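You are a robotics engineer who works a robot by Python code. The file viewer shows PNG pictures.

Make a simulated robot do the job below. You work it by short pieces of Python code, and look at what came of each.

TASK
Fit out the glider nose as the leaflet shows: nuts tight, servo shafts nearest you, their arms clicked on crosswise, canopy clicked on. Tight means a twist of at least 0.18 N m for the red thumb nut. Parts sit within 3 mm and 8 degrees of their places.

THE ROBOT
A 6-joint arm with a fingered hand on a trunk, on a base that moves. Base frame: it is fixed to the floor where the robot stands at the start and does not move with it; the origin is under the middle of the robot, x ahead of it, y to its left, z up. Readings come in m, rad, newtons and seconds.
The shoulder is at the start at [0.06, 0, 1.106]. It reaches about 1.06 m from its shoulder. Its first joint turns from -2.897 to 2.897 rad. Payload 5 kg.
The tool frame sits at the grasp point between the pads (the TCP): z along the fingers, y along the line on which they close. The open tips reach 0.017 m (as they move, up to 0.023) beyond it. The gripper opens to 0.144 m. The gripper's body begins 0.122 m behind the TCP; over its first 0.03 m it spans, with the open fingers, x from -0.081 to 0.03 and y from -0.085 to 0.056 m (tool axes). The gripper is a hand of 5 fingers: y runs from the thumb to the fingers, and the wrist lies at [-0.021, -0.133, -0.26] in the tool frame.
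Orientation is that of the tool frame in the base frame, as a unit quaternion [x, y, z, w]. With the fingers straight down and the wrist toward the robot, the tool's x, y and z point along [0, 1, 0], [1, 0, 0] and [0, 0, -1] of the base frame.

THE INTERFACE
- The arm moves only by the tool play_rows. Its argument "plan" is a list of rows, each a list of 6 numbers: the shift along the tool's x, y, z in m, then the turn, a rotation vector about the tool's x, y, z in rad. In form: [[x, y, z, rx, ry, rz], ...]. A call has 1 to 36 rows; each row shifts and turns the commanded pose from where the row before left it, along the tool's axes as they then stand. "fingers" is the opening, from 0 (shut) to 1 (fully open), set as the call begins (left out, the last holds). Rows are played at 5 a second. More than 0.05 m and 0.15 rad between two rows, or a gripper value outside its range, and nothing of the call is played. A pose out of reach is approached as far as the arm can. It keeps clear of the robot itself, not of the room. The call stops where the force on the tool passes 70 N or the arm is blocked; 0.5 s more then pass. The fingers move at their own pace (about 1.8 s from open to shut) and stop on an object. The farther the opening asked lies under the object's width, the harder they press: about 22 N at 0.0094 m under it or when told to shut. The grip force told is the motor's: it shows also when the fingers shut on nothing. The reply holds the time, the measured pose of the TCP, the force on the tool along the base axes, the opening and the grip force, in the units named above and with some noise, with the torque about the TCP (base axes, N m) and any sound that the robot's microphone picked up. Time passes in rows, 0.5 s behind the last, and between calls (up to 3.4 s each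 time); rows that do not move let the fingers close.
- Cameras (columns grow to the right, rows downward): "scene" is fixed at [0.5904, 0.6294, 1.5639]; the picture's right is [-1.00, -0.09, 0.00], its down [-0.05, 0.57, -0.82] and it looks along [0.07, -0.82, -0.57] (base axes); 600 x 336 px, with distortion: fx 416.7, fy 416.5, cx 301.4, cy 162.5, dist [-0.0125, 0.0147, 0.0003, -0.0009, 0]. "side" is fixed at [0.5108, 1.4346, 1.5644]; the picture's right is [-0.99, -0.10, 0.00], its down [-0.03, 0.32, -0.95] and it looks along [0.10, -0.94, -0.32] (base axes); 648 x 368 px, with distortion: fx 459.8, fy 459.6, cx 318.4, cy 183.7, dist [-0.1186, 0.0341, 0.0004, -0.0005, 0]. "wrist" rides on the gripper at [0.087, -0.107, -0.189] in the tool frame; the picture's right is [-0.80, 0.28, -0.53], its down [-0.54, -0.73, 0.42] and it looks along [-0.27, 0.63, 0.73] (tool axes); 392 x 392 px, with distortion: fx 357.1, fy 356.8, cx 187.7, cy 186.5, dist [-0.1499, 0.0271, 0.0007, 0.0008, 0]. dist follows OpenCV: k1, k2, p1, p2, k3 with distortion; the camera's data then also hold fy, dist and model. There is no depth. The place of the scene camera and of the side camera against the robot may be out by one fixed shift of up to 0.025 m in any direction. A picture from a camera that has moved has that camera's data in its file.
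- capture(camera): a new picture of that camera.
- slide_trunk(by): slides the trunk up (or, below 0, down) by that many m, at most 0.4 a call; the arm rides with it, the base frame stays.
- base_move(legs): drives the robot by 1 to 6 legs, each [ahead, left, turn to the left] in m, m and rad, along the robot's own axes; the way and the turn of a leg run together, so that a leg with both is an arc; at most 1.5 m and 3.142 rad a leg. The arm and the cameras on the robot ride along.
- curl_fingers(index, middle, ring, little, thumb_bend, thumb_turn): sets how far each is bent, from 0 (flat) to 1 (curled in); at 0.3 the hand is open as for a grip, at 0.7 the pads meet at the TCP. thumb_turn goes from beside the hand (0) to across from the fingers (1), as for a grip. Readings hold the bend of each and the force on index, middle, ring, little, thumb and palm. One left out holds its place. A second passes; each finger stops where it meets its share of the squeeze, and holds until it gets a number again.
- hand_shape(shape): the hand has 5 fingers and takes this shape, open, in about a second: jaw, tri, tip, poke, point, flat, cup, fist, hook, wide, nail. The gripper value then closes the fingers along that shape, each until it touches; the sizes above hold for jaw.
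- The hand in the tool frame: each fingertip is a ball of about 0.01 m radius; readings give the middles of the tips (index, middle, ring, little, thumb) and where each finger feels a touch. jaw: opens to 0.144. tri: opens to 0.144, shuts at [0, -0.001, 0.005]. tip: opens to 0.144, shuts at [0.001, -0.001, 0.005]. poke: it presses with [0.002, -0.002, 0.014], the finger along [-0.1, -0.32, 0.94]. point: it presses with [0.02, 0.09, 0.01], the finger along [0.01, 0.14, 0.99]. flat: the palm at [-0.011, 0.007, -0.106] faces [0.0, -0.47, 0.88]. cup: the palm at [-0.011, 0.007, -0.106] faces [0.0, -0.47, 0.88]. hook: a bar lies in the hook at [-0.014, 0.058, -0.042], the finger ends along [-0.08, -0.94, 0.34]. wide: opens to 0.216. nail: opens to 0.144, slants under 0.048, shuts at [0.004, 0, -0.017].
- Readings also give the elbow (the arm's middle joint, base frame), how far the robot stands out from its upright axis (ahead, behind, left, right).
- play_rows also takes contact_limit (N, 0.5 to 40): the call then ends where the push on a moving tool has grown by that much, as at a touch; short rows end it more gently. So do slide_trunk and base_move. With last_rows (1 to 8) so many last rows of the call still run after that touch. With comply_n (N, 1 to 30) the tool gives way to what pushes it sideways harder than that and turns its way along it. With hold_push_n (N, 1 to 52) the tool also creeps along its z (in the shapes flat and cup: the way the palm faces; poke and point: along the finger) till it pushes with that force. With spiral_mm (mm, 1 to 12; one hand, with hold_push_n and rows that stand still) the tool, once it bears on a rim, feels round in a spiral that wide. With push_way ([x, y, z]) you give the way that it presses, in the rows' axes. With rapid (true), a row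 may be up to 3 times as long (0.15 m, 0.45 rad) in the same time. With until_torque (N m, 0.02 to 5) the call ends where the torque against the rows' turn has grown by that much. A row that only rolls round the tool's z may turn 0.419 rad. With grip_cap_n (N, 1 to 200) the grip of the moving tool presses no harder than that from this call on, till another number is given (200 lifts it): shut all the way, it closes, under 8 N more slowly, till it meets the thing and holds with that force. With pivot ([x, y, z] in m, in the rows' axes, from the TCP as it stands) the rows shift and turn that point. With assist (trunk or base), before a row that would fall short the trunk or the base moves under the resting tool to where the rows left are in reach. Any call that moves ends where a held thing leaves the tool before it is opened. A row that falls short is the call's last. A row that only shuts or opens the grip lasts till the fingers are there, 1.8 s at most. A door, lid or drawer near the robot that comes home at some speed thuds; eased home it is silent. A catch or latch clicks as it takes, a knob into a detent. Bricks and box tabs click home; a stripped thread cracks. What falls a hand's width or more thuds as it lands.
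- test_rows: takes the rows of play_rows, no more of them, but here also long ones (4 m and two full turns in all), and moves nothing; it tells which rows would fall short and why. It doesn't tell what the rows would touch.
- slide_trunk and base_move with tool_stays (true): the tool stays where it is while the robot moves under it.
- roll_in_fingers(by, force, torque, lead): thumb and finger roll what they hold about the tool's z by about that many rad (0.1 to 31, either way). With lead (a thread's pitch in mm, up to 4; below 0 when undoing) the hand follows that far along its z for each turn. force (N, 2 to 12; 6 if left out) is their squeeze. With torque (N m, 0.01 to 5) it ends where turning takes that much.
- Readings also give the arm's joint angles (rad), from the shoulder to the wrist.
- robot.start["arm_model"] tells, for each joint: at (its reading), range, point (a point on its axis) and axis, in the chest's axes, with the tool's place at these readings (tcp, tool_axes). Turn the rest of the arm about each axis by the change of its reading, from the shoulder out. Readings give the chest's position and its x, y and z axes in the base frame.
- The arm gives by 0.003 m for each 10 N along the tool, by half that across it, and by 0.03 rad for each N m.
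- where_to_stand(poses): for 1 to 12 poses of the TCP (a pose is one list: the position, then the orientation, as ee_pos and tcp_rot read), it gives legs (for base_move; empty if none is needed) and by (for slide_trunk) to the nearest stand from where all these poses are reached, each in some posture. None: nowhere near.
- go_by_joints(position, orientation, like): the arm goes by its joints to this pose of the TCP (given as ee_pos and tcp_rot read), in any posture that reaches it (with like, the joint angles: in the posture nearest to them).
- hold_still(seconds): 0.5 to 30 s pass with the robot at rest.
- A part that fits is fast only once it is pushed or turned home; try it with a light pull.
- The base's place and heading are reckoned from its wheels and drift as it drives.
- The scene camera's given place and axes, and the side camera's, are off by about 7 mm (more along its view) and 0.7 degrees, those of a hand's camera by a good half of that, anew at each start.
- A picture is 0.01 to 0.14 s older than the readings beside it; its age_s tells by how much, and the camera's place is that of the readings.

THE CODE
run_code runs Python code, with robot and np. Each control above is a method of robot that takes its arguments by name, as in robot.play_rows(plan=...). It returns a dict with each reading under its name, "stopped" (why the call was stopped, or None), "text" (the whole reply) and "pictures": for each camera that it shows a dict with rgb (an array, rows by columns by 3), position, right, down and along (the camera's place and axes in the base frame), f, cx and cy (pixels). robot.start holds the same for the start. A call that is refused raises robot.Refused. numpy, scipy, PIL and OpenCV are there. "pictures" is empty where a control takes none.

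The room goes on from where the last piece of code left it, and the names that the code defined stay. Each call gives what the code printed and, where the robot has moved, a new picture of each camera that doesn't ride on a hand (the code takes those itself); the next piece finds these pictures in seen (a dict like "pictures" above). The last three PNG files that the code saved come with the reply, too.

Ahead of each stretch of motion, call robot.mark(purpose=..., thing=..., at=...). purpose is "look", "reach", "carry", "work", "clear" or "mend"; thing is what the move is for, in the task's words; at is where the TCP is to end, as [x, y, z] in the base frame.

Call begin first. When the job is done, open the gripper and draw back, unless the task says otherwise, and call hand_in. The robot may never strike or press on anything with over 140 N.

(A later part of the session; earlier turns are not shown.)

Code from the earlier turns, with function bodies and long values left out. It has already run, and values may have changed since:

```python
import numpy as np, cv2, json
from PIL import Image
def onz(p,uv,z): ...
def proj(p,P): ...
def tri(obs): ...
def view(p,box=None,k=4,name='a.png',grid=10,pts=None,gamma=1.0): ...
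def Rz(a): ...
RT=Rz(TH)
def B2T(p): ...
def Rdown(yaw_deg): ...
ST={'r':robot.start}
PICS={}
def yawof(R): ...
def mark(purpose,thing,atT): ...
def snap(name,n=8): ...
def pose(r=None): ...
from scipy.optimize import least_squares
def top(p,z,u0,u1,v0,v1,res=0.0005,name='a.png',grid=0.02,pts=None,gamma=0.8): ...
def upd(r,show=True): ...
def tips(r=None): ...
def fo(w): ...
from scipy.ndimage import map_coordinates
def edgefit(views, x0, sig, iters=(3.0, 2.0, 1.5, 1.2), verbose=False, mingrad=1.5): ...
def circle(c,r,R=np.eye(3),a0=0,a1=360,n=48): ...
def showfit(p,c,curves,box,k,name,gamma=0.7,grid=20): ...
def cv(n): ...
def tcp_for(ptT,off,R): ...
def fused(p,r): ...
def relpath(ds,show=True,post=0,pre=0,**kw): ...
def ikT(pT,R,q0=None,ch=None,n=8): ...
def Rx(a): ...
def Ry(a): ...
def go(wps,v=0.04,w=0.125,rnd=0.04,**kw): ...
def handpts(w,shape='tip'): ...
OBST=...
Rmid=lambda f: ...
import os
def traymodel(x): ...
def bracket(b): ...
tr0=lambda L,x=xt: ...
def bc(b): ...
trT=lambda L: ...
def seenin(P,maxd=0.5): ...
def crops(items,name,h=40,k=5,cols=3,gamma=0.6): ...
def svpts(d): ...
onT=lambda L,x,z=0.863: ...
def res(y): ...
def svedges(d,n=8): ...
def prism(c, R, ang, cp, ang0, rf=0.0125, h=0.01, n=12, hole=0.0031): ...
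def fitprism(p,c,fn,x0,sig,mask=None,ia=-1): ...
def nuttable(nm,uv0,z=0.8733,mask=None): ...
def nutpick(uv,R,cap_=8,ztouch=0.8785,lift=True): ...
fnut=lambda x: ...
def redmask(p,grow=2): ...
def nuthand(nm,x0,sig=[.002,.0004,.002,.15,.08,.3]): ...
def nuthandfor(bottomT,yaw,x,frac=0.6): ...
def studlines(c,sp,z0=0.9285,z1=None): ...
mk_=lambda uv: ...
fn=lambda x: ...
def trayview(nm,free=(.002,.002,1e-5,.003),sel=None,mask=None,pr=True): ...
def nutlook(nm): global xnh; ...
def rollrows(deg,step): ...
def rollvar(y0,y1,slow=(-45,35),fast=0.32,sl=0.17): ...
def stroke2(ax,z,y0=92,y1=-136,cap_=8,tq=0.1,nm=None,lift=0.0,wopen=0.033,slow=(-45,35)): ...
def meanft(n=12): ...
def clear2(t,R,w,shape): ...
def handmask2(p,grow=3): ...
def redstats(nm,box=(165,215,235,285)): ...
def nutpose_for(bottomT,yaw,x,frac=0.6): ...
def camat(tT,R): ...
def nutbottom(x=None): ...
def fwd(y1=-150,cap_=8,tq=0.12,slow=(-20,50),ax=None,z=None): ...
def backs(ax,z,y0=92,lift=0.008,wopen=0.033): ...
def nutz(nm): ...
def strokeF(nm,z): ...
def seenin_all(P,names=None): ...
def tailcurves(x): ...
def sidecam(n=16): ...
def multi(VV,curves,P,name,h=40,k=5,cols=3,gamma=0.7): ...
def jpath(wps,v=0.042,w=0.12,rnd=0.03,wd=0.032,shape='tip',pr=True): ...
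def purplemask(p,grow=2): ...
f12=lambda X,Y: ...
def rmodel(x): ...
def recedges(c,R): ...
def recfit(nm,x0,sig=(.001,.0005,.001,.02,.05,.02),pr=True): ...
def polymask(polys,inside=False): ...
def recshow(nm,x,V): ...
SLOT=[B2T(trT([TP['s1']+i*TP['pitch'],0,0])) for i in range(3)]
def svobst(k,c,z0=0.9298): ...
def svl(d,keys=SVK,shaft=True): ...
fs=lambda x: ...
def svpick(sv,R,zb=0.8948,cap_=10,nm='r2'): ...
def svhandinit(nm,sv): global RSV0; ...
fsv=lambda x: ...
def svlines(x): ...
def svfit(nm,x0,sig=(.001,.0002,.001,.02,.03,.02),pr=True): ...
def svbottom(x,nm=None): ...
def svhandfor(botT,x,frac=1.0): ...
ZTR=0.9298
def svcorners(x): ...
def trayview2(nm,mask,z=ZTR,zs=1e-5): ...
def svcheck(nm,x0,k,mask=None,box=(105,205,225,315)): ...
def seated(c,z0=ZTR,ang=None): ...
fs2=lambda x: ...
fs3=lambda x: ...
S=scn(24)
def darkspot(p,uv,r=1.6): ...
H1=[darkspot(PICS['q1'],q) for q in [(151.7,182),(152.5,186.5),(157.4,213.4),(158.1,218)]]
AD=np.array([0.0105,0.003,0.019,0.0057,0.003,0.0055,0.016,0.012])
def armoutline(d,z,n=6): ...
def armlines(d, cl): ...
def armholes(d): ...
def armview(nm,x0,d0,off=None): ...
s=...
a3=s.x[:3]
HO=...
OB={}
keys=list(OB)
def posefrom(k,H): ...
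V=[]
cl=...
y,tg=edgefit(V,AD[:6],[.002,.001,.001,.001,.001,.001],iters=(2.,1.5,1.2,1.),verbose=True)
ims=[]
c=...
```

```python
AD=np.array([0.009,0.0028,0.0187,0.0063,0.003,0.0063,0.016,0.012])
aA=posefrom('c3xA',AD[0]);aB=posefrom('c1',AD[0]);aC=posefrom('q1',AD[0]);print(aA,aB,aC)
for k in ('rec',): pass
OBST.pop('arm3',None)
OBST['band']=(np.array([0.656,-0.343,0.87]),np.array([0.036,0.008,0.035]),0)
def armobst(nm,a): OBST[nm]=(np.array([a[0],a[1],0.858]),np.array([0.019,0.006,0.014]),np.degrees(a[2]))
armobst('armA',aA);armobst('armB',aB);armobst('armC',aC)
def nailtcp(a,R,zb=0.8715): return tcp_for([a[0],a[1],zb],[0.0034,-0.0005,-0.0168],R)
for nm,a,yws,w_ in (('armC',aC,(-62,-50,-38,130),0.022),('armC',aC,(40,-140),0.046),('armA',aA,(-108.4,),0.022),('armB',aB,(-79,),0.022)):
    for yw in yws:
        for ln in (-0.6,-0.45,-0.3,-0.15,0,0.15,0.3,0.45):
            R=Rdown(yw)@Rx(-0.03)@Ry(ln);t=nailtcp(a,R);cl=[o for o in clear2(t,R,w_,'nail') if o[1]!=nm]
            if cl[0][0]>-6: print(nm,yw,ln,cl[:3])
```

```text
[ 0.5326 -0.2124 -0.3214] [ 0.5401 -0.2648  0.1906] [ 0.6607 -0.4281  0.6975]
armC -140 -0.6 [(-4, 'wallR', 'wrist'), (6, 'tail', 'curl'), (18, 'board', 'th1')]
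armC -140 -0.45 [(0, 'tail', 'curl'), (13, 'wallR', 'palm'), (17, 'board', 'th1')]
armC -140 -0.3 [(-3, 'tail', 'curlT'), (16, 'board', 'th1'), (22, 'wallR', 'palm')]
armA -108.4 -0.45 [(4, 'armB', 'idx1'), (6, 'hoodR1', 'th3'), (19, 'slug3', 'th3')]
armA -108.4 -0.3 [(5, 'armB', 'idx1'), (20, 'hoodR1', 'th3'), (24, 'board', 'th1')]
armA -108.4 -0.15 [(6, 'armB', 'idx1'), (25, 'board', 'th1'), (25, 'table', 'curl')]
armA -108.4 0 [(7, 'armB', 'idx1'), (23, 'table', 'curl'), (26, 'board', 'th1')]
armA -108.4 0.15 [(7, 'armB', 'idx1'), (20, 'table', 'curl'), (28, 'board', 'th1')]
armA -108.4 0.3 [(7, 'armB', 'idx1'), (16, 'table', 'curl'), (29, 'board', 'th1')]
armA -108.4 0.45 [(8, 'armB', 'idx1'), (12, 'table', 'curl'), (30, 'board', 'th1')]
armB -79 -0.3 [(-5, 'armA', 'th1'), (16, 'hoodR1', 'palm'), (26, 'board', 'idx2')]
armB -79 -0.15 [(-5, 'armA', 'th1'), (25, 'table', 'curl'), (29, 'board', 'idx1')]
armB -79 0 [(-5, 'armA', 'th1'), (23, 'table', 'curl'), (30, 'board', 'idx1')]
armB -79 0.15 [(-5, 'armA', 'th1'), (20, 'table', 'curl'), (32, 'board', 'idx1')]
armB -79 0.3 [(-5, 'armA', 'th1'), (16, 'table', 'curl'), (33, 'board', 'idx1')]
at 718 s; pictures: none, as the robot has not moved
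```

```python
def cornerline(nm,P0=(1.111,-0.515),zs=np.linspace(0.90,1.15,12)):
    c=cv(nm) if nm!='S' else S;p=PICS[nm] if nm!='S' else S;g=cv2.GaussianBlur(p['rgbf'].mean(2),(0,0),0.8);out=[]
    d=B2T(c['position'])[:2]-P0;d/=np.linalg.norm(d);n=np.array([-d[1],d[0]]);s=np.arange(-0.03,0.03,0.0005);acc=[]
    for z in zs:
        q=proj(c,np.c_[P0+s[:,None]*n,np.full(len(s),z)]@RT.T)
        if q.min()<2 or q[:,0].max()>g.shape[1]-3 or q[:,1].max()>g.shape[0]-3: continue
        acc.append(map_coordinates(g,[q[:,1],q[:,0]],order=1))
    a=np.mean(acc,0);print(nm,len(acc),'n',n.round(2),'dist',np.linalg.norm(B2T(c['position'])[:2]-P0).round(2),'min at',s[a.argmin()].round(4),a[::6].round(0))
for nm in ('o1','o2','u1','q1','S'): cornerline(nm)
multi([(PICS['q1'],cv('q1')),(PICS['q2'],cv('q2'))],tailcurves([0.656,0.9235,0.0155,-0.397,0.019]),[0.656,-0.385,0.925],'a.png',h=70,k=4,cols=2)
```

```text
o1 7 n [-0.94 -0.34] dist 0.22 min at 0.001 [135. 134. 133. 132. 131. 129. 127. 124. 118. 107.  96. 100. 109. 114.
 122. 127. 131. 132. 132. 133.]
o2 5 n [-0.98 -0.19] dist 0.2 min at 0.0015 [140. 137. 136. 134. 131. 128. 125. 122. 118. 111.  98.  97. 108. 119.
 120. 125. 127. 124. 121. 117.]
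u1 3 n [-0.66 -0.75] dist 0.38 min at -0.001 [140. 140. 140. 140. 139. 138. 134. 127. 120. 113. 112. 127. 134. 142.
 148. 152. 153. 154. 153. 153.]
q1 4 n [-0.31 -0.95] dist 0.66 min at -0.002 [150. 150. 151. 151. 150. 147. 139. 134. 130. 120. 123. 140. 152. 157.
 160. 160. 160. 160. 160. 160.]
S 12 n [-0.86 -0.52] dist 1.52 min at 0.001 [159. 159. 159. 158. 158. 157. 155. 151. 144. 137. 133. 134. 138. 145.
 152. 157. 161. 163. 164. 164.]
at 718 s; pictures: a.png
```

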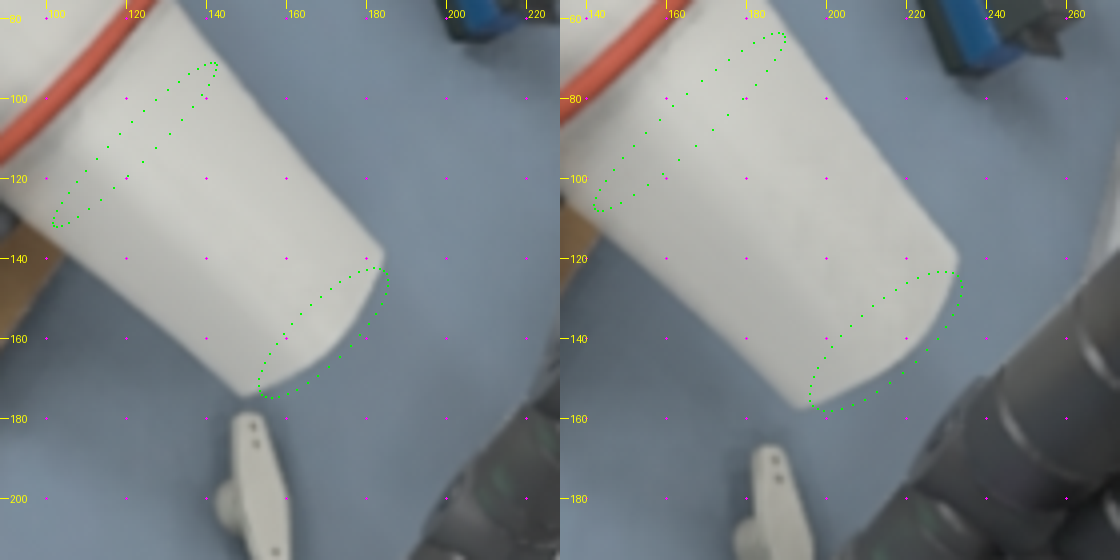

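```python
OBST['wallR']=(np.array([0.5,-0.6565,1.9]),np.array([1.5,0.1435,1.1]),0)
def taild(P):
    r=np.hypot(P[:,0]-0.656,P[:,2]-0.9235)-(0.017+np.clip(P[:,1]+0.395,0,0.06)*0.1);a=np.maximum(-0.395-P[:,1],P[:,1]+0.33)
    return np.hypot(np.maximum(r,0),np.maximum(a,0))+np.minimum(np.maximum(r,a),0)
def clear3(t,R,w,shape,skip=()):
    X,rad,nm=handpts(w,shape);P=np.array(t)+(X@R.T)@RT;d=taild(P)-rad;i=d.argmin()
    return sorted([o for o in clear2(t,R,w,shape) if o[1] not in skip+('tail',)]+[(round(float(d[i])*1000),'tail',nm[i])])
ax=np.array([np.cos(aC[2]),np.sin(aC[2])])
for shape in ('nail','tip'):
  for yw in (-70,-60,-50,-40,-30,-20,-10,0,40,-140):
    row=[]
    for s_ in ((-0.010,-0.005,0,0.005) if -100<yw<20 else (0,)):
        best=None
        for ln in np.arange(-0.7,0.71,0.05):
            R=Rdown(yw)@Rx(-0.03 if shape=='nail' else 0)@Ry(ln);a=aC[:2]+s_*ax
            t=nailtcp(a,R) if shape=='nail' else tcp_for([*a,0.8735],[0,0,0.005],R)
            cl=clear3(t,R,0.021 if -100<yw<20 else 0.045,shape,('armC',))
            if best is None or cl[0][0]>best[0][0][0]: best=(cl[:2],round(ln,2))
        row.append((s_,best[1],best[0][0][0],best[0][0][1][:5]+':'+best[0][0][2],best[0][1][1][:5]+':'+best[0][1][2]))
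    print(shape,yw,row)
```

```text
nail -70 [(-0.01, np.float64(0.2), -3, 'tail:th3', 'wallR:curlP'), (-0.005, np.float64(0.3), -2, 'wallR:curlP', 'tail:th3'), (0, np.float64(0.4), -1, 'wallR:curlP', 'tail:th3'), (0.005, np.float64(0.5), 0, 'wallR:curlP', 'tail:th3')]
nail -60 [(-0.01, np.float64(0.0), -7, 'tail:th3', 'wallR:curlP'), (-0.005, np.float64(0.1), -5, 'tail:th3', 'wallR:curlP'), (0, np.float64(0.15), -6, 'tail:th3', 'wallR:curlP'), (0.005, np.float64(0.25), -5, 'tail:th3', 'wallR:curlP')]
nail -50 [(-0.01, np.float64(-0.1), -5, 'tail:th3', 'wallR:curl'), (-0.005, np.float64(-0.05), -6, 'tail:th3', 'wallR:curlP'), (0, np.float64(0.05), -6, 'wallR:curlP', 'tail:th3'), (0.005, np.float64(0.1), -6, 'tail:th3', 'wallR:curlP')]
nail -40 [(-0.01, np.float64(-0.15), -3, 'wallR:curl', 'tail:th3'), (-0.005, np.float64(-0.1), -2, 'tail:th3', 'wallR:curl'), (0, np.float64(-0.05), -3, 'tail:th3', 'wallR:palm'), (0.005, np.float64(0.0), -5, 'tail:th3', 'wallR:palm')]
nail -30 [(-0.01, np.float64(-0.2), 0, 'wallR:curl', 'tail:th3'), (-0.005, np.float64(-0.15), 0, 'tail:th3', 'wallR:palm'), (0, np.float64(-0.1), -1, 'tail:th3', 'wallR:palm'), (0.005, np.float64(-0.05), -1, 'tail:th3', 'wallR:palm')]
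nail -20 [(-0.01, np.float64(-0.25), 4, 'tail:th3', 'wallR:curl'), (-0.005, np.float64(-0.2), 3, 'tail:th3', 'wallR:palm'), (0, np.float64(-0.15), 2, 'tail:th3', 'wallR:palm'), (0.005, np.float64(-0.1), 0, 'tail:th3', 'wallR:palm')]
nail -10 [(-0.01, np.float64(-0.25), 10, 'tail:th3', 'wallR:palm'), (-0.005, np.float64(-0.2), 8, 'tail:th3', 'wallR:palm'), (0, np.float64(-0.15), 7, 'tail:th3', 'wallR:palm'), (0.005, np.float64(-0.1), 5, 'tail:th3', 'wallR:palm')]
nail 0 [(-0.01, np.float64(-0.2), 11, 'wallR:palm', 'tail:palm'), (-0.005, np.float64(-0.2), 11, 'tail:palm', 'wallR:palm'), (0, np.float64(-0.2), 10, 'tail:th3', 'wallR:palm'), (0.005, np.float64(-0.15), 8, 'tail:th3', 'wallR:wrist')]
nail 40 [(0, np.float64(-0.55), -20, 'tail:palm', 'wallR:wrist')]
nail -140 [(0, np.float64(-0.5), 8, 'wallR:palm', 'tail:curl')]
tip -70 [(-0.01, np.float64(0.2), -5, 'tail:th2', 'wallR:curlP'), (-0.005, np.float64(0.3), -5, 'wallR:curlP', 'tail:th2'), (0, np.float64(0.4), -4, 'tail:th2', 'wallR:curlP'), (0.005, np.float64(-0.7), -3, 'tail:th2', 'hoodR:th3')]
tip -60 [(-0.01, np.float64(0.05), -7, 'wallR:curlP', 'tail:th2'), (-0.005, np.float64(0.1), -7, 'tail:th2', 'wallR:curlP'), (0, np.float64(0.2), -8, 'wallR:curlP', 'tail:th2'), (0.005, np.float64(0.25), -9, 'tail:th2', 'wallR:curlP')]
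tip -50 [(-0.01, np.float64(-0.05), -5, 'wallR:curlP', 'tail:th2'), (-0.005, np.float64(0.0), -6, 'wallR:curlP', 'tail:th2'), (0, np.float64(0.05), -8, 'tail:th2', 'wallR:curlP'), (0.005, np.float64(0.15), -9, 'wallR:curlP', 'tail:th2')]
tip -40 [(-0.01, np.float64(-0.15), -1, 'tail:th2', 'wallR:curl'), (-0.005, np.float64(-0.1), -3, 'tail:th2', 'wallR:palm'), (0, np.float64(0.0), -5, 'wallR:palm', 'tail:th2'), (0.005, np.float64(0.05), -6, 'tail:th2', 'wallR:palm')]
tip -30 [(-0.01, np.float64(-0.2), 4, 'tail:th3', 'wallR:curl'), (-0.005, np.float64(-0.15), 2, 'tail:th2', 'wallR:palm'), (0, np.float64(-0.1), -1, 'tail:th2', 'wallR:palm'), (0.005, np.float64(0.0), -3, 'wallR:palm', 'tail:th2')]
tip -20 [(-0.01, np.float64(-0.2), 10, 'tail:th3', 'wallR:palm'), (-0.005, np.float64(-0.15), 7, 'wallR:palm', 'tail:th3'), (0, np.float64(-0.1), 5, 'wallR:palm', 'tail:th2'), (0.005, np.float64(-0.05), 3, 'tail:th2', 'wallR:palm')]
tip -10 [(-0.01, np.float64(-0.2), 14, 'wallR:palm', 'tail:th3'), (-0.005, np.float64(-0.2), 12, 'tail:th3', 'wallR:palm'), (0, np.float64(-0.15), 10, 'tail:th3', 'wallR:palm'), (0.005, np.float64(-0.1), 8, 'tail:th2', 'wallR:palm')]
tip 0 [(-0.01, np.float64(-0.25), 19, 'tail:th3', 'wallR:palm'), (-0.005, np.float64(-0.2), 17, 'tail:th3', 'wallR:palm'), (0, np.float64(-0.15), 14, 'wallR:wrist', 'tail:th3'), (0.005, np.float64(-0.15), 12, 'tail:th3', 'wallR:wrist')]
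tip 40 [(0, np.float64(-0.5), -12, 'tail:idx3', 'hoodR:idx3')]
tip -140 [(0, np.float64(-0.3), 11, 'wallR:palm', 'tail:curlT')]
at 718 s; pictures: none, as the robot has not moved
```

```python
SH=[np.array([SLOT[k][0]-0.0097,SLOT[k][1],ZTR+0.0190]) for k in range(3)]
def ikyaw(t,yw,extra,q=None):
    q=np.array(ST['r']['joint angles']) if q is None else q;y0=yawof(pose()[1]);p0=B2T(pose()[0]);mid=np.array([0.70,-0.1,1.0])
    q=ikT(mid,Rdown(y0),q)[0]
    for y in np.linspace(y0,yw,int(abs(yw-y0)/12)+2)[1:]: q=ikT(mid,Rdown(y),q,n=3)[0]
    return ikT(t,Rdown(yw)@extra,q,n=12)
def nailtcp2(a,R,w,zb=0.8715):
    X,rad,nm=handpts(w,'nail');m=(X[0]+X[nm.index('th1') if isinstance(nm,list) else list(nm).index('th1')])/2
    return tcp_for([a[0],a[1],zb],m,R)
for w_ in (0.010,0.022,0.035,0.046):
    X,rad,nm=handpts(w_,'nail');print(w_,X[0].round(4),X[list(nm).index('th1')].round(4))
for nm_,a,yws in (('armA',aA,(-198.4,)),('armB',aB,(-169,)),('armC',aC,(-140,))):
    for yw in yws:
        for ln in (-0.5,-0.25,0,0.25):
            E=Rx(-0.03)@Ry(ln);R=Rdown(yw)@E;t=nailtcp2(a,R,0.046);q,ok,sv=ikyaw(t,yw,E)
            print(nm_,yw,ln,clear3(t,R,0.046,'nail',(nm_,))[:3],q.round(2),ok,round(sv,3))
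for k in range(3):
    for ln in (-0.5,0):
        E=Rx(-0.03)@Ry(ln);R=Rdown(-180)@E;t=nailtcp2(SH[k],R,0.035,zb=ZTR+0.024);q,ok,sv=ikyaw(t,-180,E)
        print('shaft',k,ln,clear3(t,R,0.04,'nail')[:3],q.round(2),ok,round(sv,3))
```

```text
0.01 [ 0.002  0.015 -0.016] [ 0.003 -0.015 -0.018]
0.022 [ 0.002  0.021 -0.016] [ 0.003 -0.021 -0.018]
0.035 [ 0.002   0.0275 -0.016 ] [ 0.003  -0.0275 -0.018 ]
0.046 [ 0.002  0.033 -0.016] [ 0.003 -0.033 -0.018]
armA -198.4 -0.5 [(-6, 'board', 'th1'), (7, 'hoodR1', 'th3'), (21, 'armB', 'th1')] [ 0.63  0.39  0.    1.92 -0.49  2.01  1.94] True 0.117
armA -198.4 -0.25 [(-6, 'board', 'th1'), (3, 'hoodR1', 'th3'), (21, 'armB', 'th1')] [ 0.52  0.33  0.    1.96 -0.54  1.9   2.23] True 0.121
armA -198.4 0 [(-6, 'board', 'th1'), (0, 'hoodR1', 'th3'), (22, 'armB', 'th1')] [ 0.39  0.31  0.    1.99 -0.63  1.84  2.51] True 0.123
armA -198.4 0.25 [(-6, 'board', 'th1'), (-4, 'hoodR1', 'th3'), (17, 'table', 'curl')] [ 0.27  0.33  0.    2.   -0.74  1.84  2.77] True 0.124
armB -169 -0.5 [(-15, 'hoodR1', 'th3'), (-7, 'board', 'th1'), (-1, 'hoodR2', 'th3')] [ 0.54  0.48  0.    1.77 -0.85  2.09  1.57] True 0.106
armB -169 -0.25 [(-13, 'hoodR1', 'th3'), (-7, 'board', 'th1'), (7, 'hoodR2', 'th3')] [ 0.45  0.37  0.    1.89 -0.83  1.9   1.89] True 0.117
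armB -169 0 [(-11, 'hoodR1', 'th3'), (-6, 'board', 'th1'), (17, 'hoodR2', 'th3')] [ 0.35  0.29  0.    2.01 -0.87  1.74  2.2 ] True 0.124
armB -169 0.25 [(-8, 'hoodR1', 'th3'), (-6, 'board', 'th1'), (11, 'armA', 'curl')] [ 0.24  0.25  0.    2.11 -0.96  1.65  2.53] True 0.129
armC -140 -0.5 [(8, 'tail', 'curl'), (8, 'wallR', 'palm'), (17, 'board', 'th1')] [ 0.54  0.91  0.    1.05 -1.36  2.32  0.92] True 0.059
armC -140 -0.25 [(-1, 'tail', 'curlT'), (16, 'board', 'th1'), (21, 'wallR', 'idx2')] [ 0.51  0.72  0.    1.34 -1.16  1.91  1.37] True 0.086
armC -140 0 [(-11, 'tail', 'curlT'), (14, 'board', 'th1'), (16, 'hoodR2', 'curlT')] [ 0.47  0.56  0.    1.59 -1.11  1.6   1.76] True 0.103
armC -140 0.25 [(-4, 'tail', 'curlT'), (1, 'hoodR2', 'palm'), (13, 'board', 'th1')] [ 0.43  0.45  0.    1.81 -1.18  1.35  2.15] True 0.113
shaft 0 -0.5 [(1, 'S0', 'th1'), (16, 'rimN', 'idx1'), (17, 'S0s', 'idx1')] [ 0.24  0.45  0.    1.6  -0.68  2.4   1.8 ] True 0.083
shaft 0 0 [(2, 'S0', 'th1'), (15, 'rimN', 'idx1'), (17, 'S0s', 'idx1')] [ 0.03  0.39  0.    1.64 -0.82  2.24  2.31] True 0.094
shaft 1 -0.5 [(1, 'S1', 'th1'), (15, 'rimN', 'idx1'), (17, 'S1s', 'idx1')] [ 0.18  0.43  0.    1.63 -0.6   2.36  1.89] True 0.087
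shaft 1 0 [(2, 'S1', 'th1'), (15, 'rimN', 'idx1'), (17, 'S1s', 'idx1')] [-0.04  0.39  0.    1.64 -0.78  2.24  2.37] True 0.094
shaft 2 -0.5 [(1, 'S2', 'th1'), (15, 'rimN', 'idx1'), (17, 'S2s', 'idx1')] [ 0.11  0.41  0.    1.65 -0.52  2.32  1.97] True 0.091
shaft 2 0 [(2, 'S2', 'th1'), (15, 'rimN', 'idx1'), (17, 'S2s', 'idx1')] [-0.1   0.39  0.    1.63 -0.74  2.24  2.43] True 0.094
at 718 s; pictures: none, as the robot has not moved
```

```python
RA=Rdown(np.degrees(aA[2])-90)@Rx(-0.03);tA=nailtcp(aA,RA);print(tA)
mark('reach','servo arm',tA)
r=go([([0.668,-0.10,0.995],Rdown(62))],v=0.02,w=0.135)
r=upd(robot.hand_shape(shape='nail'));snap('x0')
wps=[([0.685,-0.13,1.0],Rdown(0)),([0.62,-0.165,0.99],Rdown(-62)),([0.545,-0.205,0.94],Rdown(-100)),(tA+[0,0,0.03],RA)]
jpath(wps,v=0.035,w=0.135,wd=0.022,shape='nail')
view(PICS['x0'],None,3,'a.png',grid=50,gamma=0.7)
```

```text
[ 0.529  -0.2123  0.8547]
t719.7 T [ 0.6664 -0.1001  0.9955] yaw 62.1 z [-0.008 -0.   ] F [-0.3 -0.   0.8] Tq [-0.    0.01 -0.01] w 0.0213 gf 0.1 ff [0.0, 0.1, 0.0, 0.0, 0.0, 0.0] 
t720.6 T [ 0.6664 -0.1     0.9955] yaw 62.1 z [-0.006  0.   ] F [-0.5 -0.4 -0.1] Tq [0.   0.02 0.01] w 0.1353 gf 0.2 ff [0.0, 0.1, 0.1, 0.0, 0.0, 0.0] 
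[ 0.6676 -0.102   0.9958] 58 [ 0.42 -0.03  2.    0.3   1.39 -2.11] 0.07 [(58, 'S0s', 'th1'), (59, 'S0', 'idx1')]
[ 0.67   -0.1058  0.9964] 50 [ 0.43 -0.07  2.04  0.35  1.29 -1.98] 0.13 [(59, 'S0s', 'th1'), (60, 'S0', 'idx1')]
[ 0.6723 -0.1095  0.9969] 42 [ 0.43 -0.11  2.08  0.38  1.19 -1.84] 0.14 [(60, 'S0s', 'th1'), (61, 'S0', 'idx1')]
[ 0.6746 -0.1132  0.9975] 35 [ 0.42 -0.15  2.12  0.4   1.09 -1.68] 0.16 [(61, 'S0s', 'th1'), (63, 'S0', 'idx1')]
[ 0.6769 -0.117   0.9981] 27 [ 0.4  -0.19  2.15  0.4   0.99 -1.51] 0.17 [(62, 'S0s', 'th1'), (64, 'S0', 'idx1')]
[ 0.6792 -0.1206  0.9986] 19 [ 0.38 -0.22  2.18  0.38  0.89 -1.32] 0.19 [(63, 'S0s', 'th1'), (66, 'S0', 'idx1')]
[ 0.6815 -0.1244  0.9992] 12 [ 0.35 -0.25  2.21  0.32  0.8  -1.1 ] 0.22 [(64, 'S0s', 'th1'), (66, 'studR', 'th1')]
[ 0.6835 -0.1282  0.9997] 4 [ 0.32 -0.27  2.23  0.22  0.71 -0.84] 0.26 [(65, 'S0s', 'th1'), (67, 'studR', 'th1')]
[ 0.6806 -0.1322  0.9993] -4 [ 0.28 -0.3   2.25  0.08  0.66 -0.55] 0.29 [(65, 'S0s', 'th1'), (66, 'studR', 'th1')]
[ 0.6728 -0.1366  0.9981] -12 [ 0.25 -0.34  2.29 -0.11  0.63 -0.25] 0.3 [(64, 'S0s', 'th1'), (65, 'studR', 'th1')]
[ 0.6648 -0.1409  0.9969] -19 [ 0.21 -0.36  2.31 -0.31  0.65  0.05] 0.3 [(63, 'S0s', 'th1'), (64, 'studR', 'th1')]
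[ 0.6567 -0.1452  0.9956] -27 [ 0.17 -0.38  2.33 -0.5   0.69  0.33] 0.28 [(63, 'S0s', 'th1'), (64, 'nutR', 'idx1')]
[ 0.6486 -0.1496  0.9944] -35 [ 0.13 -0.39  2.34 -0.67  0.76  0.57] 0.24 [(62, 'slug1', 'idx1'), (62, 'slug2', 'idx1')]
[ 0.6405 -0.154   0.9931] -42 [ 0.09 -0.39  2.34 -0.8   0.86  0.76] 0.2 [(58, 'hoodR1', 'idx1'), (60, 'slug2', 'idx1')]
[ 0.6324 -0.1583  0.9919] -50 [ 0.06 -0.38  2.34 -0.9   0.96  0.92] 0.16 [(53, 'hoodR1', 'idx1'), (58, 'slug2', 'idx1')]
[ 0.6242 -0.1627  0.9904] -58 [ 0.03 -0.37  2.33 -0.97  1.06  1.05] 0.13 [(48, 'hoodR1', 'idx1'), (56, 'slug3', 'idx1')]
[ 0.6126 -0.1689  0.9849] -66 [ 0.01 -0.35  2.33 -1.03  1.15  1.17] 0.12 [(40, 'hoodR1', 'idx1'), (51, 'slug3', 'idx1')]
[ 0.5977 -0.1769  0.9751] -73 [ 0.01 -0.34  2.35 -1.07  1.23  1.28] 0.11 [(27, 'hoodR1', 'idx1'), (45, 'slug3', 'idx1')]
[ 0.5823 -0.1851  0.9649] -81 [ 0.01 -0.32  2.36 -1.09  1.3   1.38] 0.1 [(24, 'hoodR1', 'idx1'), (48, 'slug3', 'idx1')]
[ 0.567  -0.1932  0.9547] -89 [ 0.03 -0.3   2.37 -1.1   1.36  1.47] 0.09 [(34, 'hoodR1', 'idx1'), (53, 'rimN', 'th1')]
[ 0.5523 -0.2011  0.9436] -96 [ 0.04 -0.28  2.38 -1.11  1.41  1.55] 0.09 [(50, 'hoodR1', 'idx1'), (53, 'rimN', 'th1')]
[ 0.5399 -0.2073  0.9211] -103 [ 0.06 -0.23  2.4  -1.11  1.42  1.67] 0.12 [(51, 'rimN', 'th1'), (56, 'armA', 'idx1')]
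[ 0.5323 -0.2108  0.8962] -107 [ 0.06 -0.17  2.43 -1.11  1.39  1.79] 0.11 [(33, 'armA', 'idx1'), (40, 'armB', 'idx1')]
[ 0.529  -0.2123  0.8847] -108 [ 0.06 -0.14  2.44 -1.11  1.38  1.84] 0.05 [(23, 'armA', 'idx1'), (31, 'armB', 'idx1')]
max dq 0.30 min q2 -0.39 [(23, 'armA', 'idx1'), (24, 'hoodR1', 'idx1'), (31, 'armB', 'idx1'), (41, 'board', 'th1'), (45, 'slug3', 'idx1')] (True, 'every row is in reach\n')
at 722 s; pictures: scene, side, a.png
```

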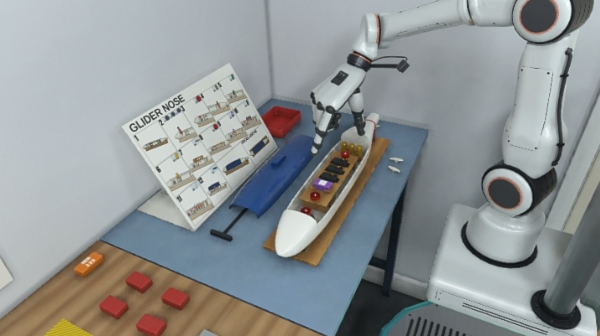

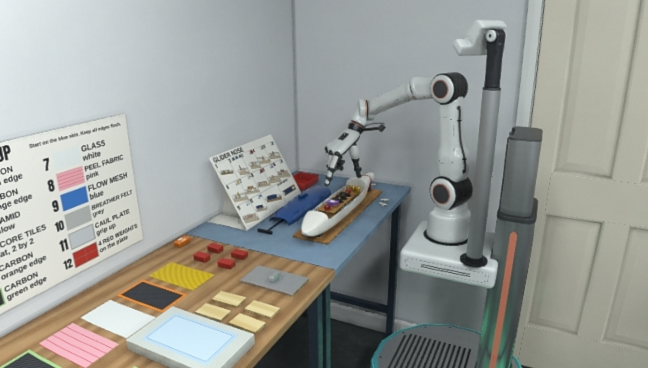

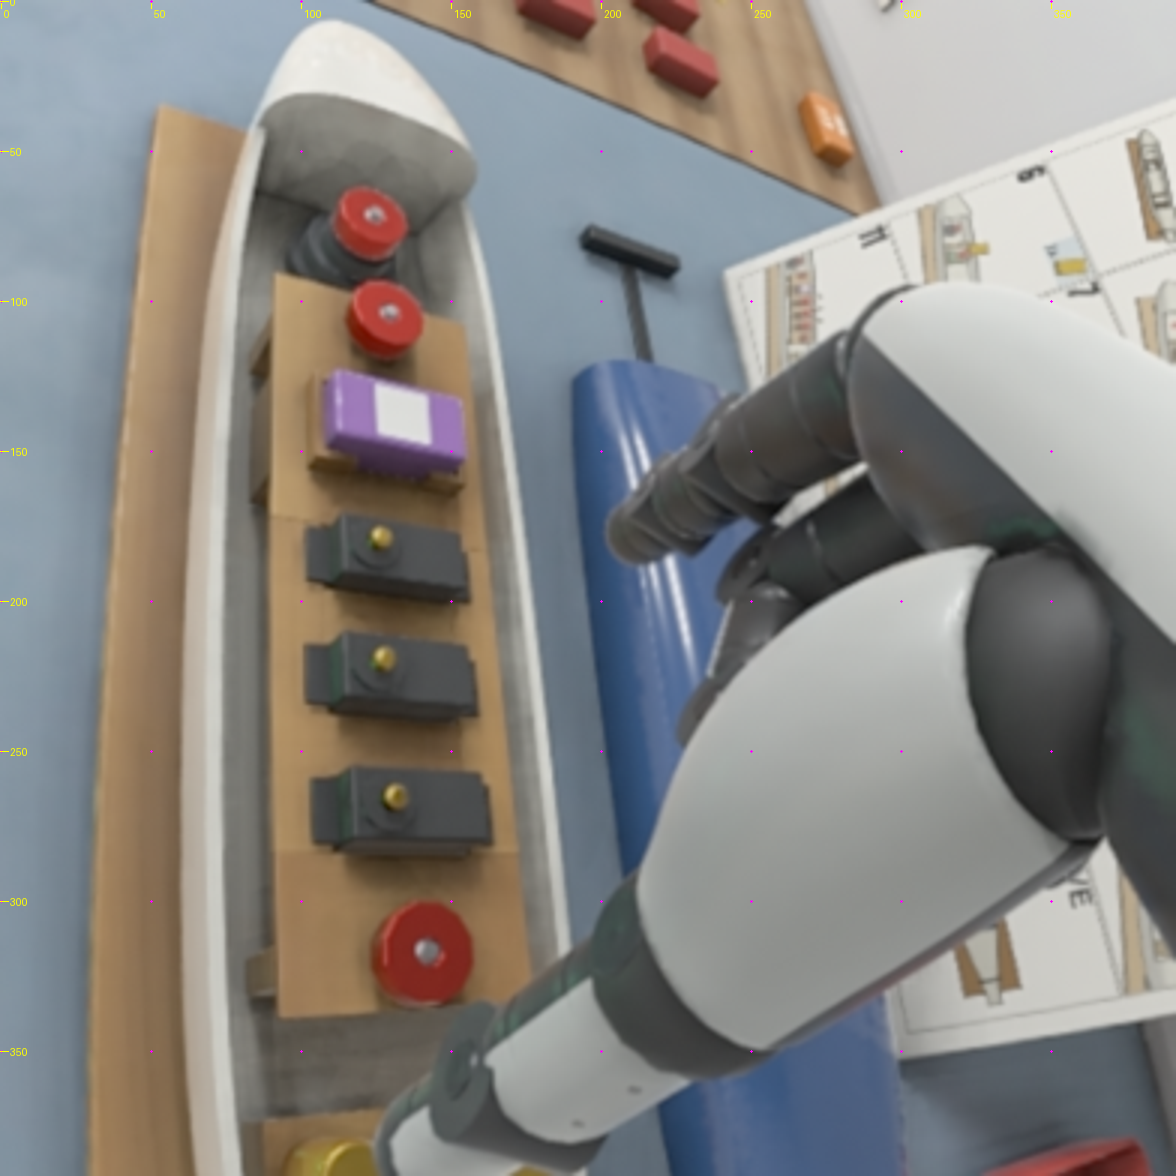

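```python
r=go(wps,v=0.035,w=0.135,rnd=0.03,fingers=fo(0.022));tips();p=snap('x1');c=cv('x1')
def armpose(nm,a0,which=(0,1,2,3)):
    p=PICS[nm];c=cv(nm);q0=proj(c,onT(armholes(AD),a0))[list(which)]
    g=cv2.GaussianBlur(p['rgbf'].mean(2),(0,0),0.7);lap=cv2.GaussianBlur(p['rgbf'].mean(2),(0,0),1.6)-g
    best=None
    for dx in np.arange(-5,5.1,0.5):
        for dy in np.arange(-5,5.1,0.5):
            v=map_coordinates(lap,[q0[:,1]+dy,q0[:,0]+dx],order=1);b=map_coordinates(g,[q0[:,1]+dy,q0[:,0]+dx],order=1)
            ring=np.min([map_coordinates(g,[q0[:,1]+dy+2.2*np.sin(t),q0[:,0]+dx+2.2*np.cos(t)],order=1) for t in np.arange(8)*np.pi/4],0)
            sc=np.sum(ring-b)
            if best is None or sc>best[0]: best=(sc,dx,dy)
    h=np.array([darkspot(p,q+best[1:]) for q in q0])
    s=least_squares(lambda x:(proj(c,onT(armholes(AD),x))[list(which)]-h).ravel(),a0,x_scale=[.001,.001,.01]);print(nm,'arm',s.x,np.degrees(s.x[2]).round(1),'res',np.abs(s.fun).max().round(2));return s.x
def armdraw(a,z=0.863):
    E=armoutline(AD,AD[0]);return [onT(L,a,z) for L in E.values()]+[onT(armholes(AD),a,z),onT(circle([0,0,0],AD[5],n=16),a,z)]
showfit(p,c,armdraw(aA)+armdraw(aB),(110,150,270,330),6,'a.png',gamma=0.8)
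```

```text
t729.7 T [ 0.5311 -0.2133  0.8841] yaw -108.3 z [-0.01 -0.03] F [-0.4  0.2  0.1] Tq [-0.    0.04  0.01] w 0.0227 gf 0.0 ff [0.1, 0.1, 0.0, 0.0, 0.1, 0.0] 
tips [0.0043, 0.0217, -0.0161] [0.0033, -0.0228, -0.0186] mid [-0.0117, -0.0049, -0.0675]
at 730 s; pictures: scene, side, a.png
```

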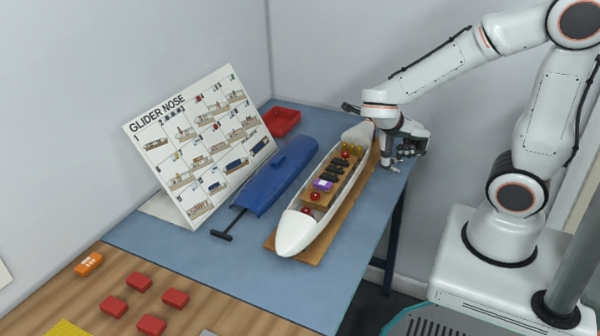

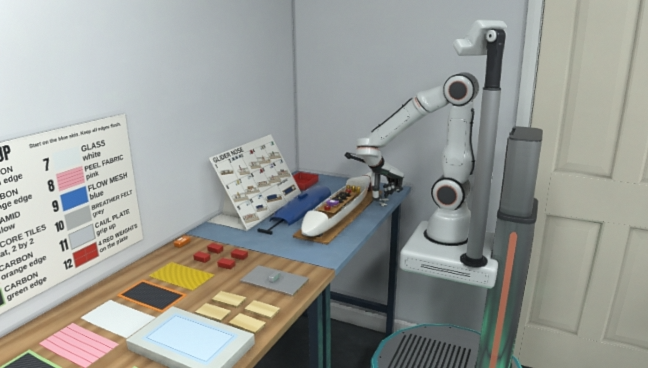

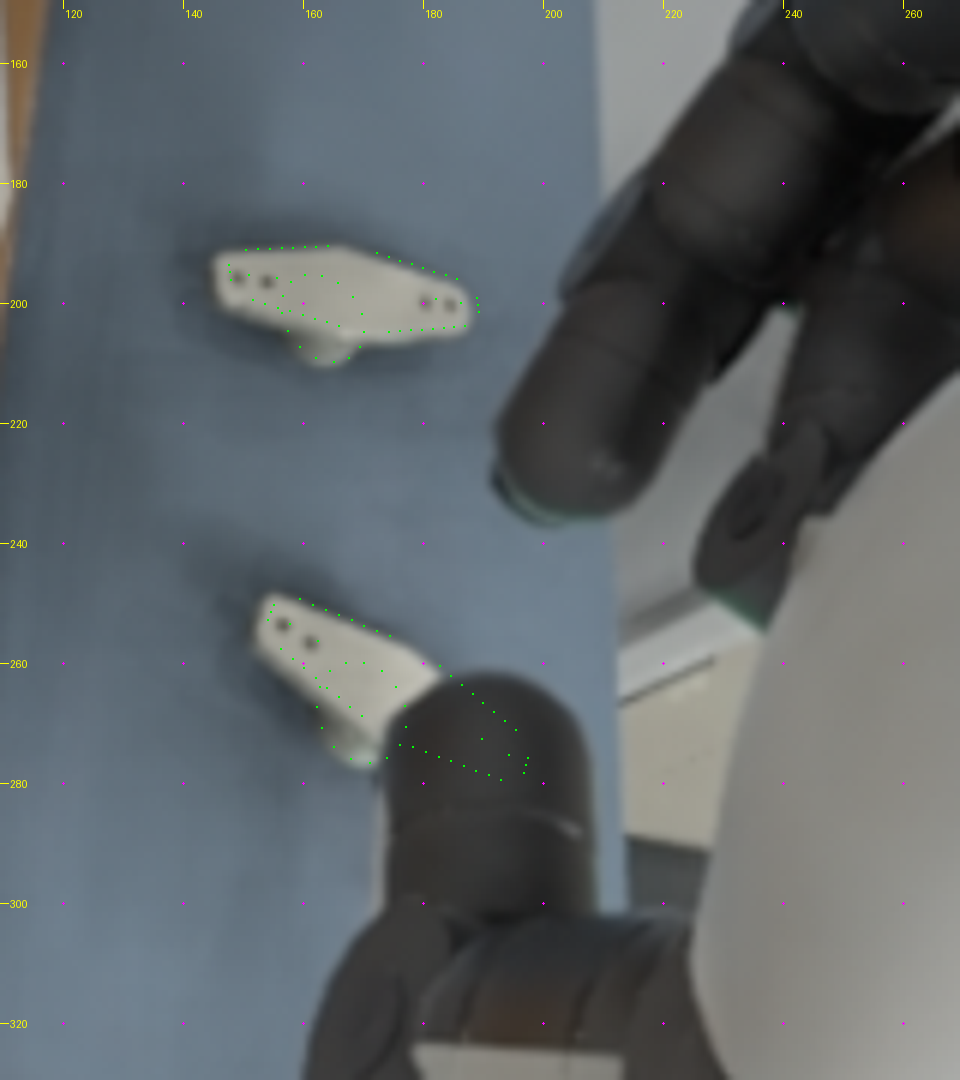

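```python
aB1=armpose('x1',aB);aA1=armpose('x1',aA,(0,1))
hB=np.array([darkspot(p,q) for q in proj(c,onT(armholes(AD),aB1))])
for j in range(4):
    print(B2T(tri([(c,hB[j]),(OB['c1'][1],OB['c1'][2][j]),(OB['c2'][1],OB['c2'][2][j]),(OB['c3xB'][1],OB['c3xB'][2][j])])[0]))
# hub fit in this picture: bottom arc and side silhouettes
def hubm(y,a,h,c):
    H,rh=y;P=np.array([B2T(onz(c,q,0.863+H)) for q in h]);x=np.r_[P.mean(0)[:2],a[2]];cl=(B2T(c['position'])-[x[0],x[1],0.863])@Rz(x[2]);ca=np.arctan2(cl[1],cl[0])
    aa=ca+np.linspace(-1.0,1.3,14)*np.sign(cl[0]*cl[1]);return [onT(np.c_[rh*np.cos(aa),rh*np.sin(aa),0*aa],x)]
V=[(p,c,lambda y:hubm(y,aB1,hB,c),None)]+[(OB[k][0],OB[k][1],lambda y,k=k:hubm(y,OB[k][3],OB[k][2],OB[k][1]),None) for k in ('q1','q4')]
y,tg=edgefit(V,[0.0095,0.0058],[.002,.001],iters=(1.5,1.2,1.),verbose=True)
ims=[]
for (p_,c_,m,_) in V:
    q=proj(c_,m(y)[0]).mean(0).round().astype(int);showfit(p_,c_,m(y),(q[0]-14,q[1]-14,q[0]+14,q[1]+14),14,'t_.png',gamma=0.8);ims.append(np.array(Image.open('t_.png')))
os.remove('t_.png');Image.fromarray(np.hstack(ims)).save('a.png')
```

```text
x1 arm [ 0.5416 -0.2638  0.1926] 11.0 res 0.2
x1 arm [ 0.5337 -0.2115 -0.357 ] -20.5 res 0.02
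[ 0.5567 -0.2619  0.8707]
[ 0.5528 -0.2626  0.8708]
[ 0.5293 -0.2673  0.8706]
[ 0.5253 -0.268   0.8707]
fit [0.0087 0.0065] sd [0.0003 0.0002] n 36 med px 0.09833537874813802
at 730 s; pictures: a.png
```

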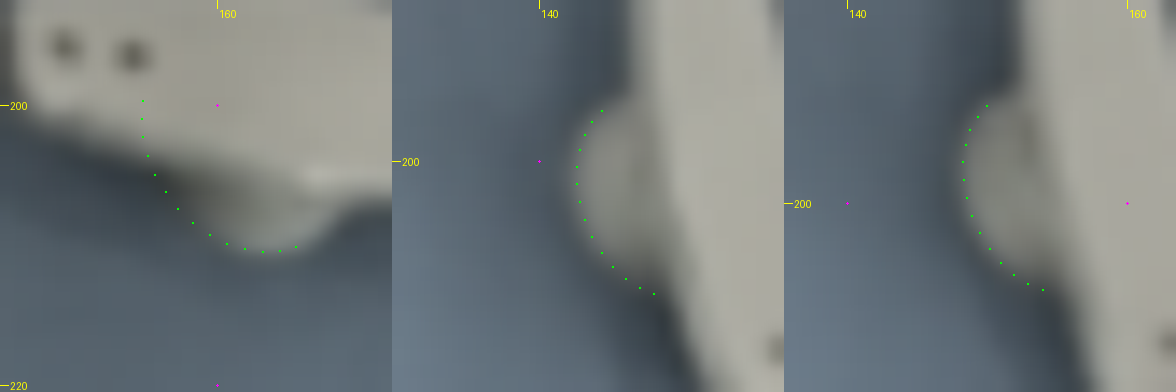

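```python
AD[0]=0.0087;AD[5]=0.0064
aA=np.array([0.5331,-0.2120,np.radians(-18.8)]);aB=np.array([0.541,-0.2643,np.radians(11)])
def naildown(a,R,ztouch=0.8555,nm=None):
    r=ST['r'];m=(np.array(r['fingertips'][0])+r['fingertips'][4])/2;t=tcp_for([a[0],a[1],0],[m[0],m[1],-0.0168],R);t[2]=ztouch
    go([(t+[0,0,0.010],R)],v=0.008,show=False)
    e=t-B2T(pose()[0]);print('err',e)
    n=int(np.ceil(-e[2]/0.002))+3
    r=relpath([[e[0]*.8,e[1]*.8,-0.002]]+[[0,0,-0.002]]*(n-1),contact_limit=3);tips()
    pp,RR=pose();m=(np.array(r['fingertips'][0])+r['fingertips'][4])/2;print('mid of tips',B2T(pp+RR@m),'target',a[:2])
    if nm: snap(nm)
    return r
RA=Rdown(np.degrees(aA[2])-90)@Rx(-0.03)
r=naildown(aA,RA,nm='x2')
showfit(PICS['x2'],cv('x2'),armdraw(aA,0.862),(150,190,240,290),10,'a.png',gamma=0.8)
```

```text
err [-0.0001 -0.0004 -0.0088]
t733.2 T [ 0.53   -0.21    0.8542] yaw -108.8 z [-0.01  -0.031] F [0.6 0.4 2.6] Tq [ 0.01 -0.01 -0.01] w 0.0227 gf 0.1 ff [0.6, 0.1, 0.0, 0.0, 1.4, 0.1] STOP:stopped in row 8: the force on the tool changed by as much as was asked; the commanded pose now lies on the row's line, as far along as the tool got
    ['touch: [[0.0088, 0.0157, -0.005], -, -, -, [0.0024, -0.0235, -0.0076]]', "stopped in row 8: the force on the tool changed by as much as was asked; the commanded pose now lies on the row's line, as far along as the tool got"]
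tips [0.0043, 0.0217, -0.0161] [0.0027, -0.0212, -0.0181] mid [-0.0117, -0.0049, -0.0675]
mid of tips [ 0.5334 -0.2109  0.8713] target [ 0.5331 -0.212 ]
at 733 s; pictures: scene, side, a.png
```

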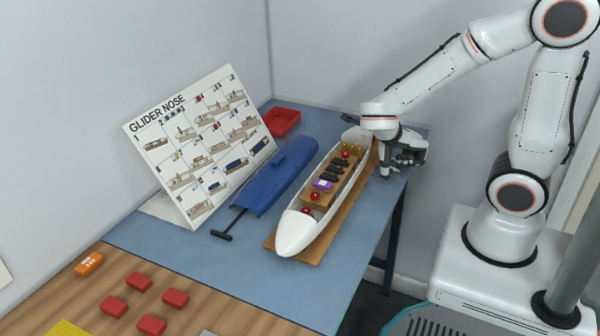

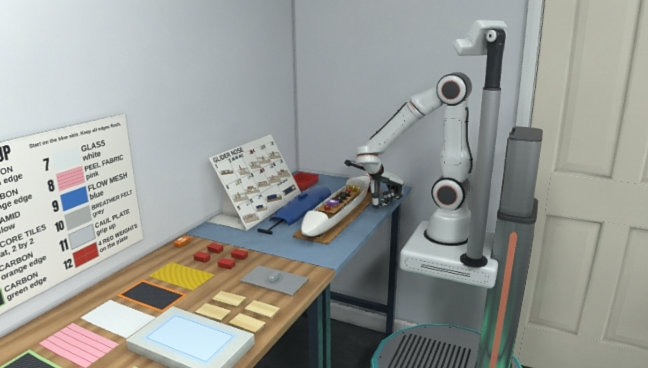

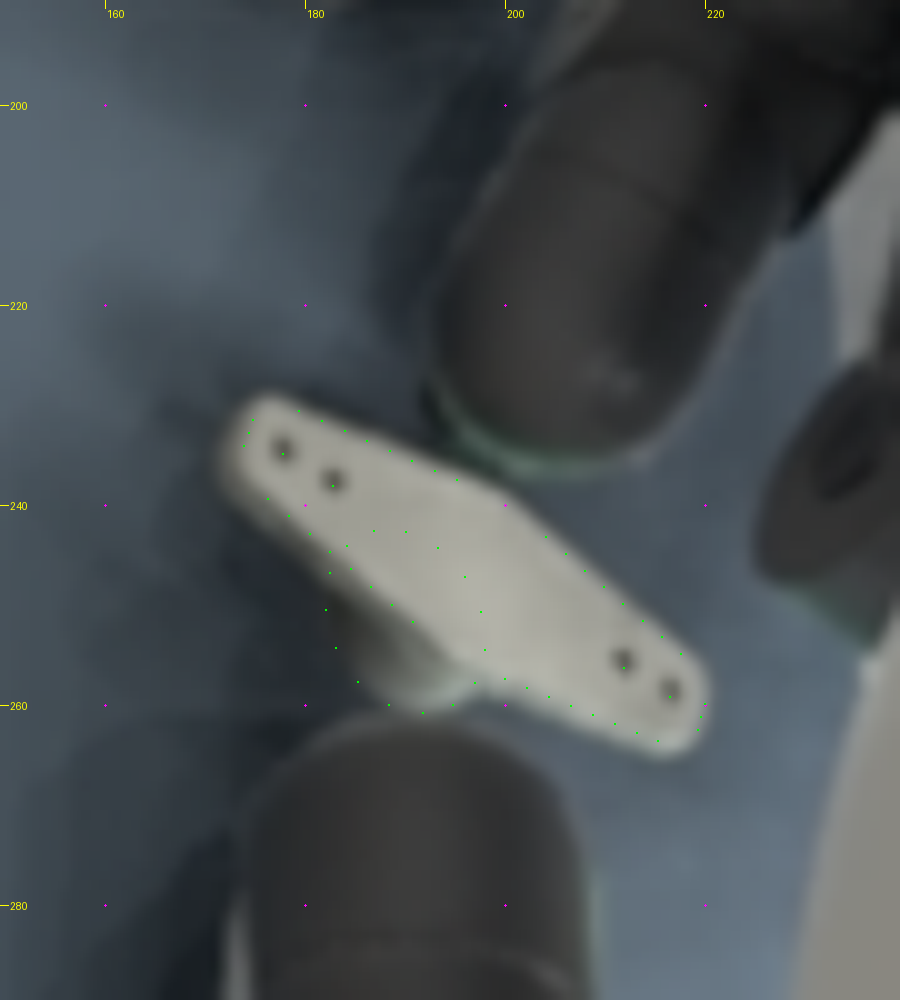

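```python
r=upd(robot.play_rows(plan=[[0.]*6]*6,hold_push_n=3,fingers=0.0,grip_cap_n=5));tips();snap('x3')
mark('carry','servo arm',SH[0]+[0,0,-0.012])
r=relpath([[0,0,0.003],[0,0,0.004],[0,0,0.006]]);tips();snap('x4')
crops([(n,B2T(fused(PICS[n],PICS[n]['r'])[0])+[0.002,0,0.015]) for n in ('x3','x4')],'a.png',h=32,k=9,cols=2,gamma=0.7)
```

```text
t735.1 T [ 0.5296 -0.2097  0.8534] yaw -108.8 z [-0.01  -0.031] F [-0.2 -0.9  3. ] Tq [-0.   -0.02  0.04] w 0.0093 gf 5.3 ff [5.3, 0.1, 0.0, 0.1, 3.5, 0.0] 
    ['mean force: [-0.36, -0.29, 2.5]', 'touch: [[0.0062, 0.0059, -0.0132], -, -, -, [0.0051, -0.0075, -0.0163]]']
tips [0.005, 0.0135, -0.0162] [0.0029, -0.015, -0.0183] mid [-0.0122, -0.0039, -0.0798]
t736.1 T [ 0.5305 -0.2084  0.8653] yaw -108.8 z [-0.01 -0.03] F [ 1.4 -0.1  0.1] Tq [-0.01  0.01  0.  ] w 0.0073 gf 3.1 ff [2.5, 0.0, 0.0, 0.0, 2.4, 0.0] 
    ['touch: [[0.0049, 0.0052, -0.0142], -, -, -, [0.005, -0.007, -0.014]]']
tips [0.005, 0.0135, -0.0162] [0.0029, -0.015, -0.0183] mid [-0.0123, -0.005, -0.0764]
at 736 s; pictures: scene, side, a.png
```

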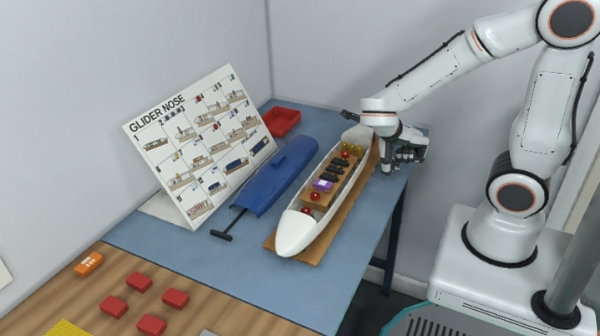

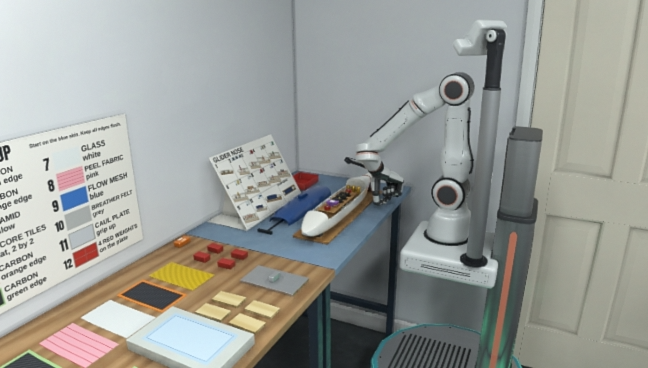

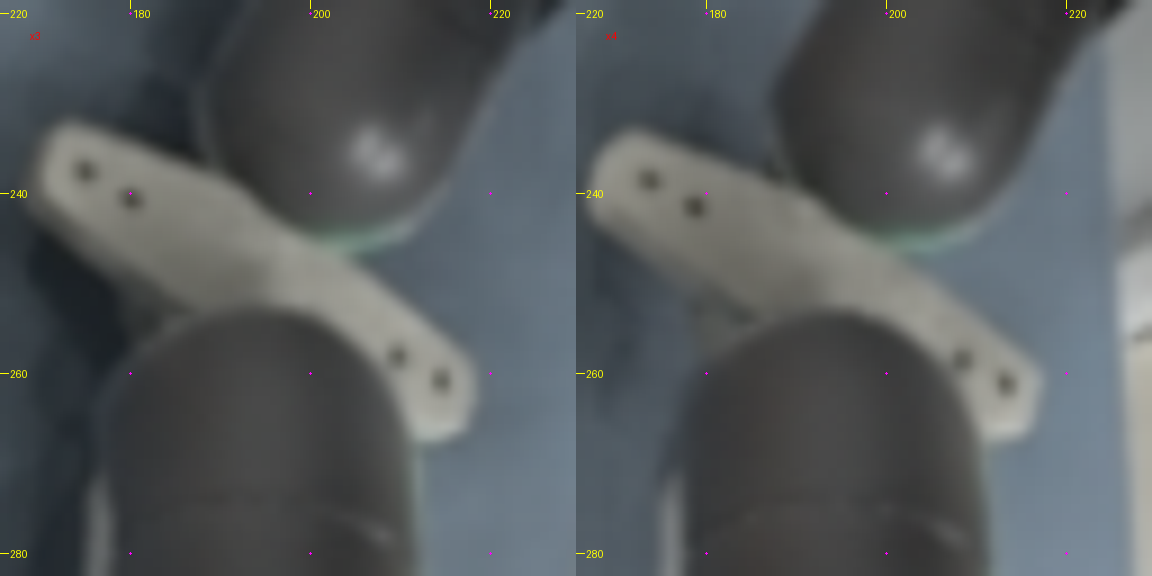

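```python
def holes(nm,h0): return np.array([darkspot(PICS[nm],q) for q in h0])
h3=holes('x3',[(175,237.5),(180,240.5),(209.7,258),(214.5,260.7)]);h4=holes('x4',[(173.7,238.5),(178.7,241.5),(208.5,258.5),(213.3,261.2)])
r=upd(robot.hold_still(seconds=1.0));tips();snap('x5');h5=holes('x5',h4)
print(h3.round(2).tolist());print(h4.round(2).tolist());print(h5.round(2).tolist())
```

```text
t737.1 T [ 0.5307 -0.2085  0.8652] yaw -108.8 z [-0.01  -0.031] F [-0.2 -0.3 -0.1] Tq [0.01 0.01 0.  ] w 0.0073 gf 2.5 ff [2.5, 0.1, 0.1, 0.1, 2.4, 0.1] 
    ['mean force: [0.29, 0.06, 0.31]', 'touch: [[0.0062, 0.0053, -0.0139], -, -, -, [0.005, -0.0081, -0.0143]]']
tips [0.005, 0.0135, -0.0162] [0.0029, -0.015, -0.0183] mid [-0.012, -0.0047, -0.0762]
[[175.08, 237.61], [180.14, 240.73], [209.64, 258.27], [214.58, 260.82]]
[[173.78, 238.62], [178.78, 241.57], [208.14, 258.83], [213.25, 261.11]]
[[173.64, 238.86], [178.66, 241.88], [207.81, 259.12], [213.17, 261.12]]
at 737 s; pictures: scene, side
```

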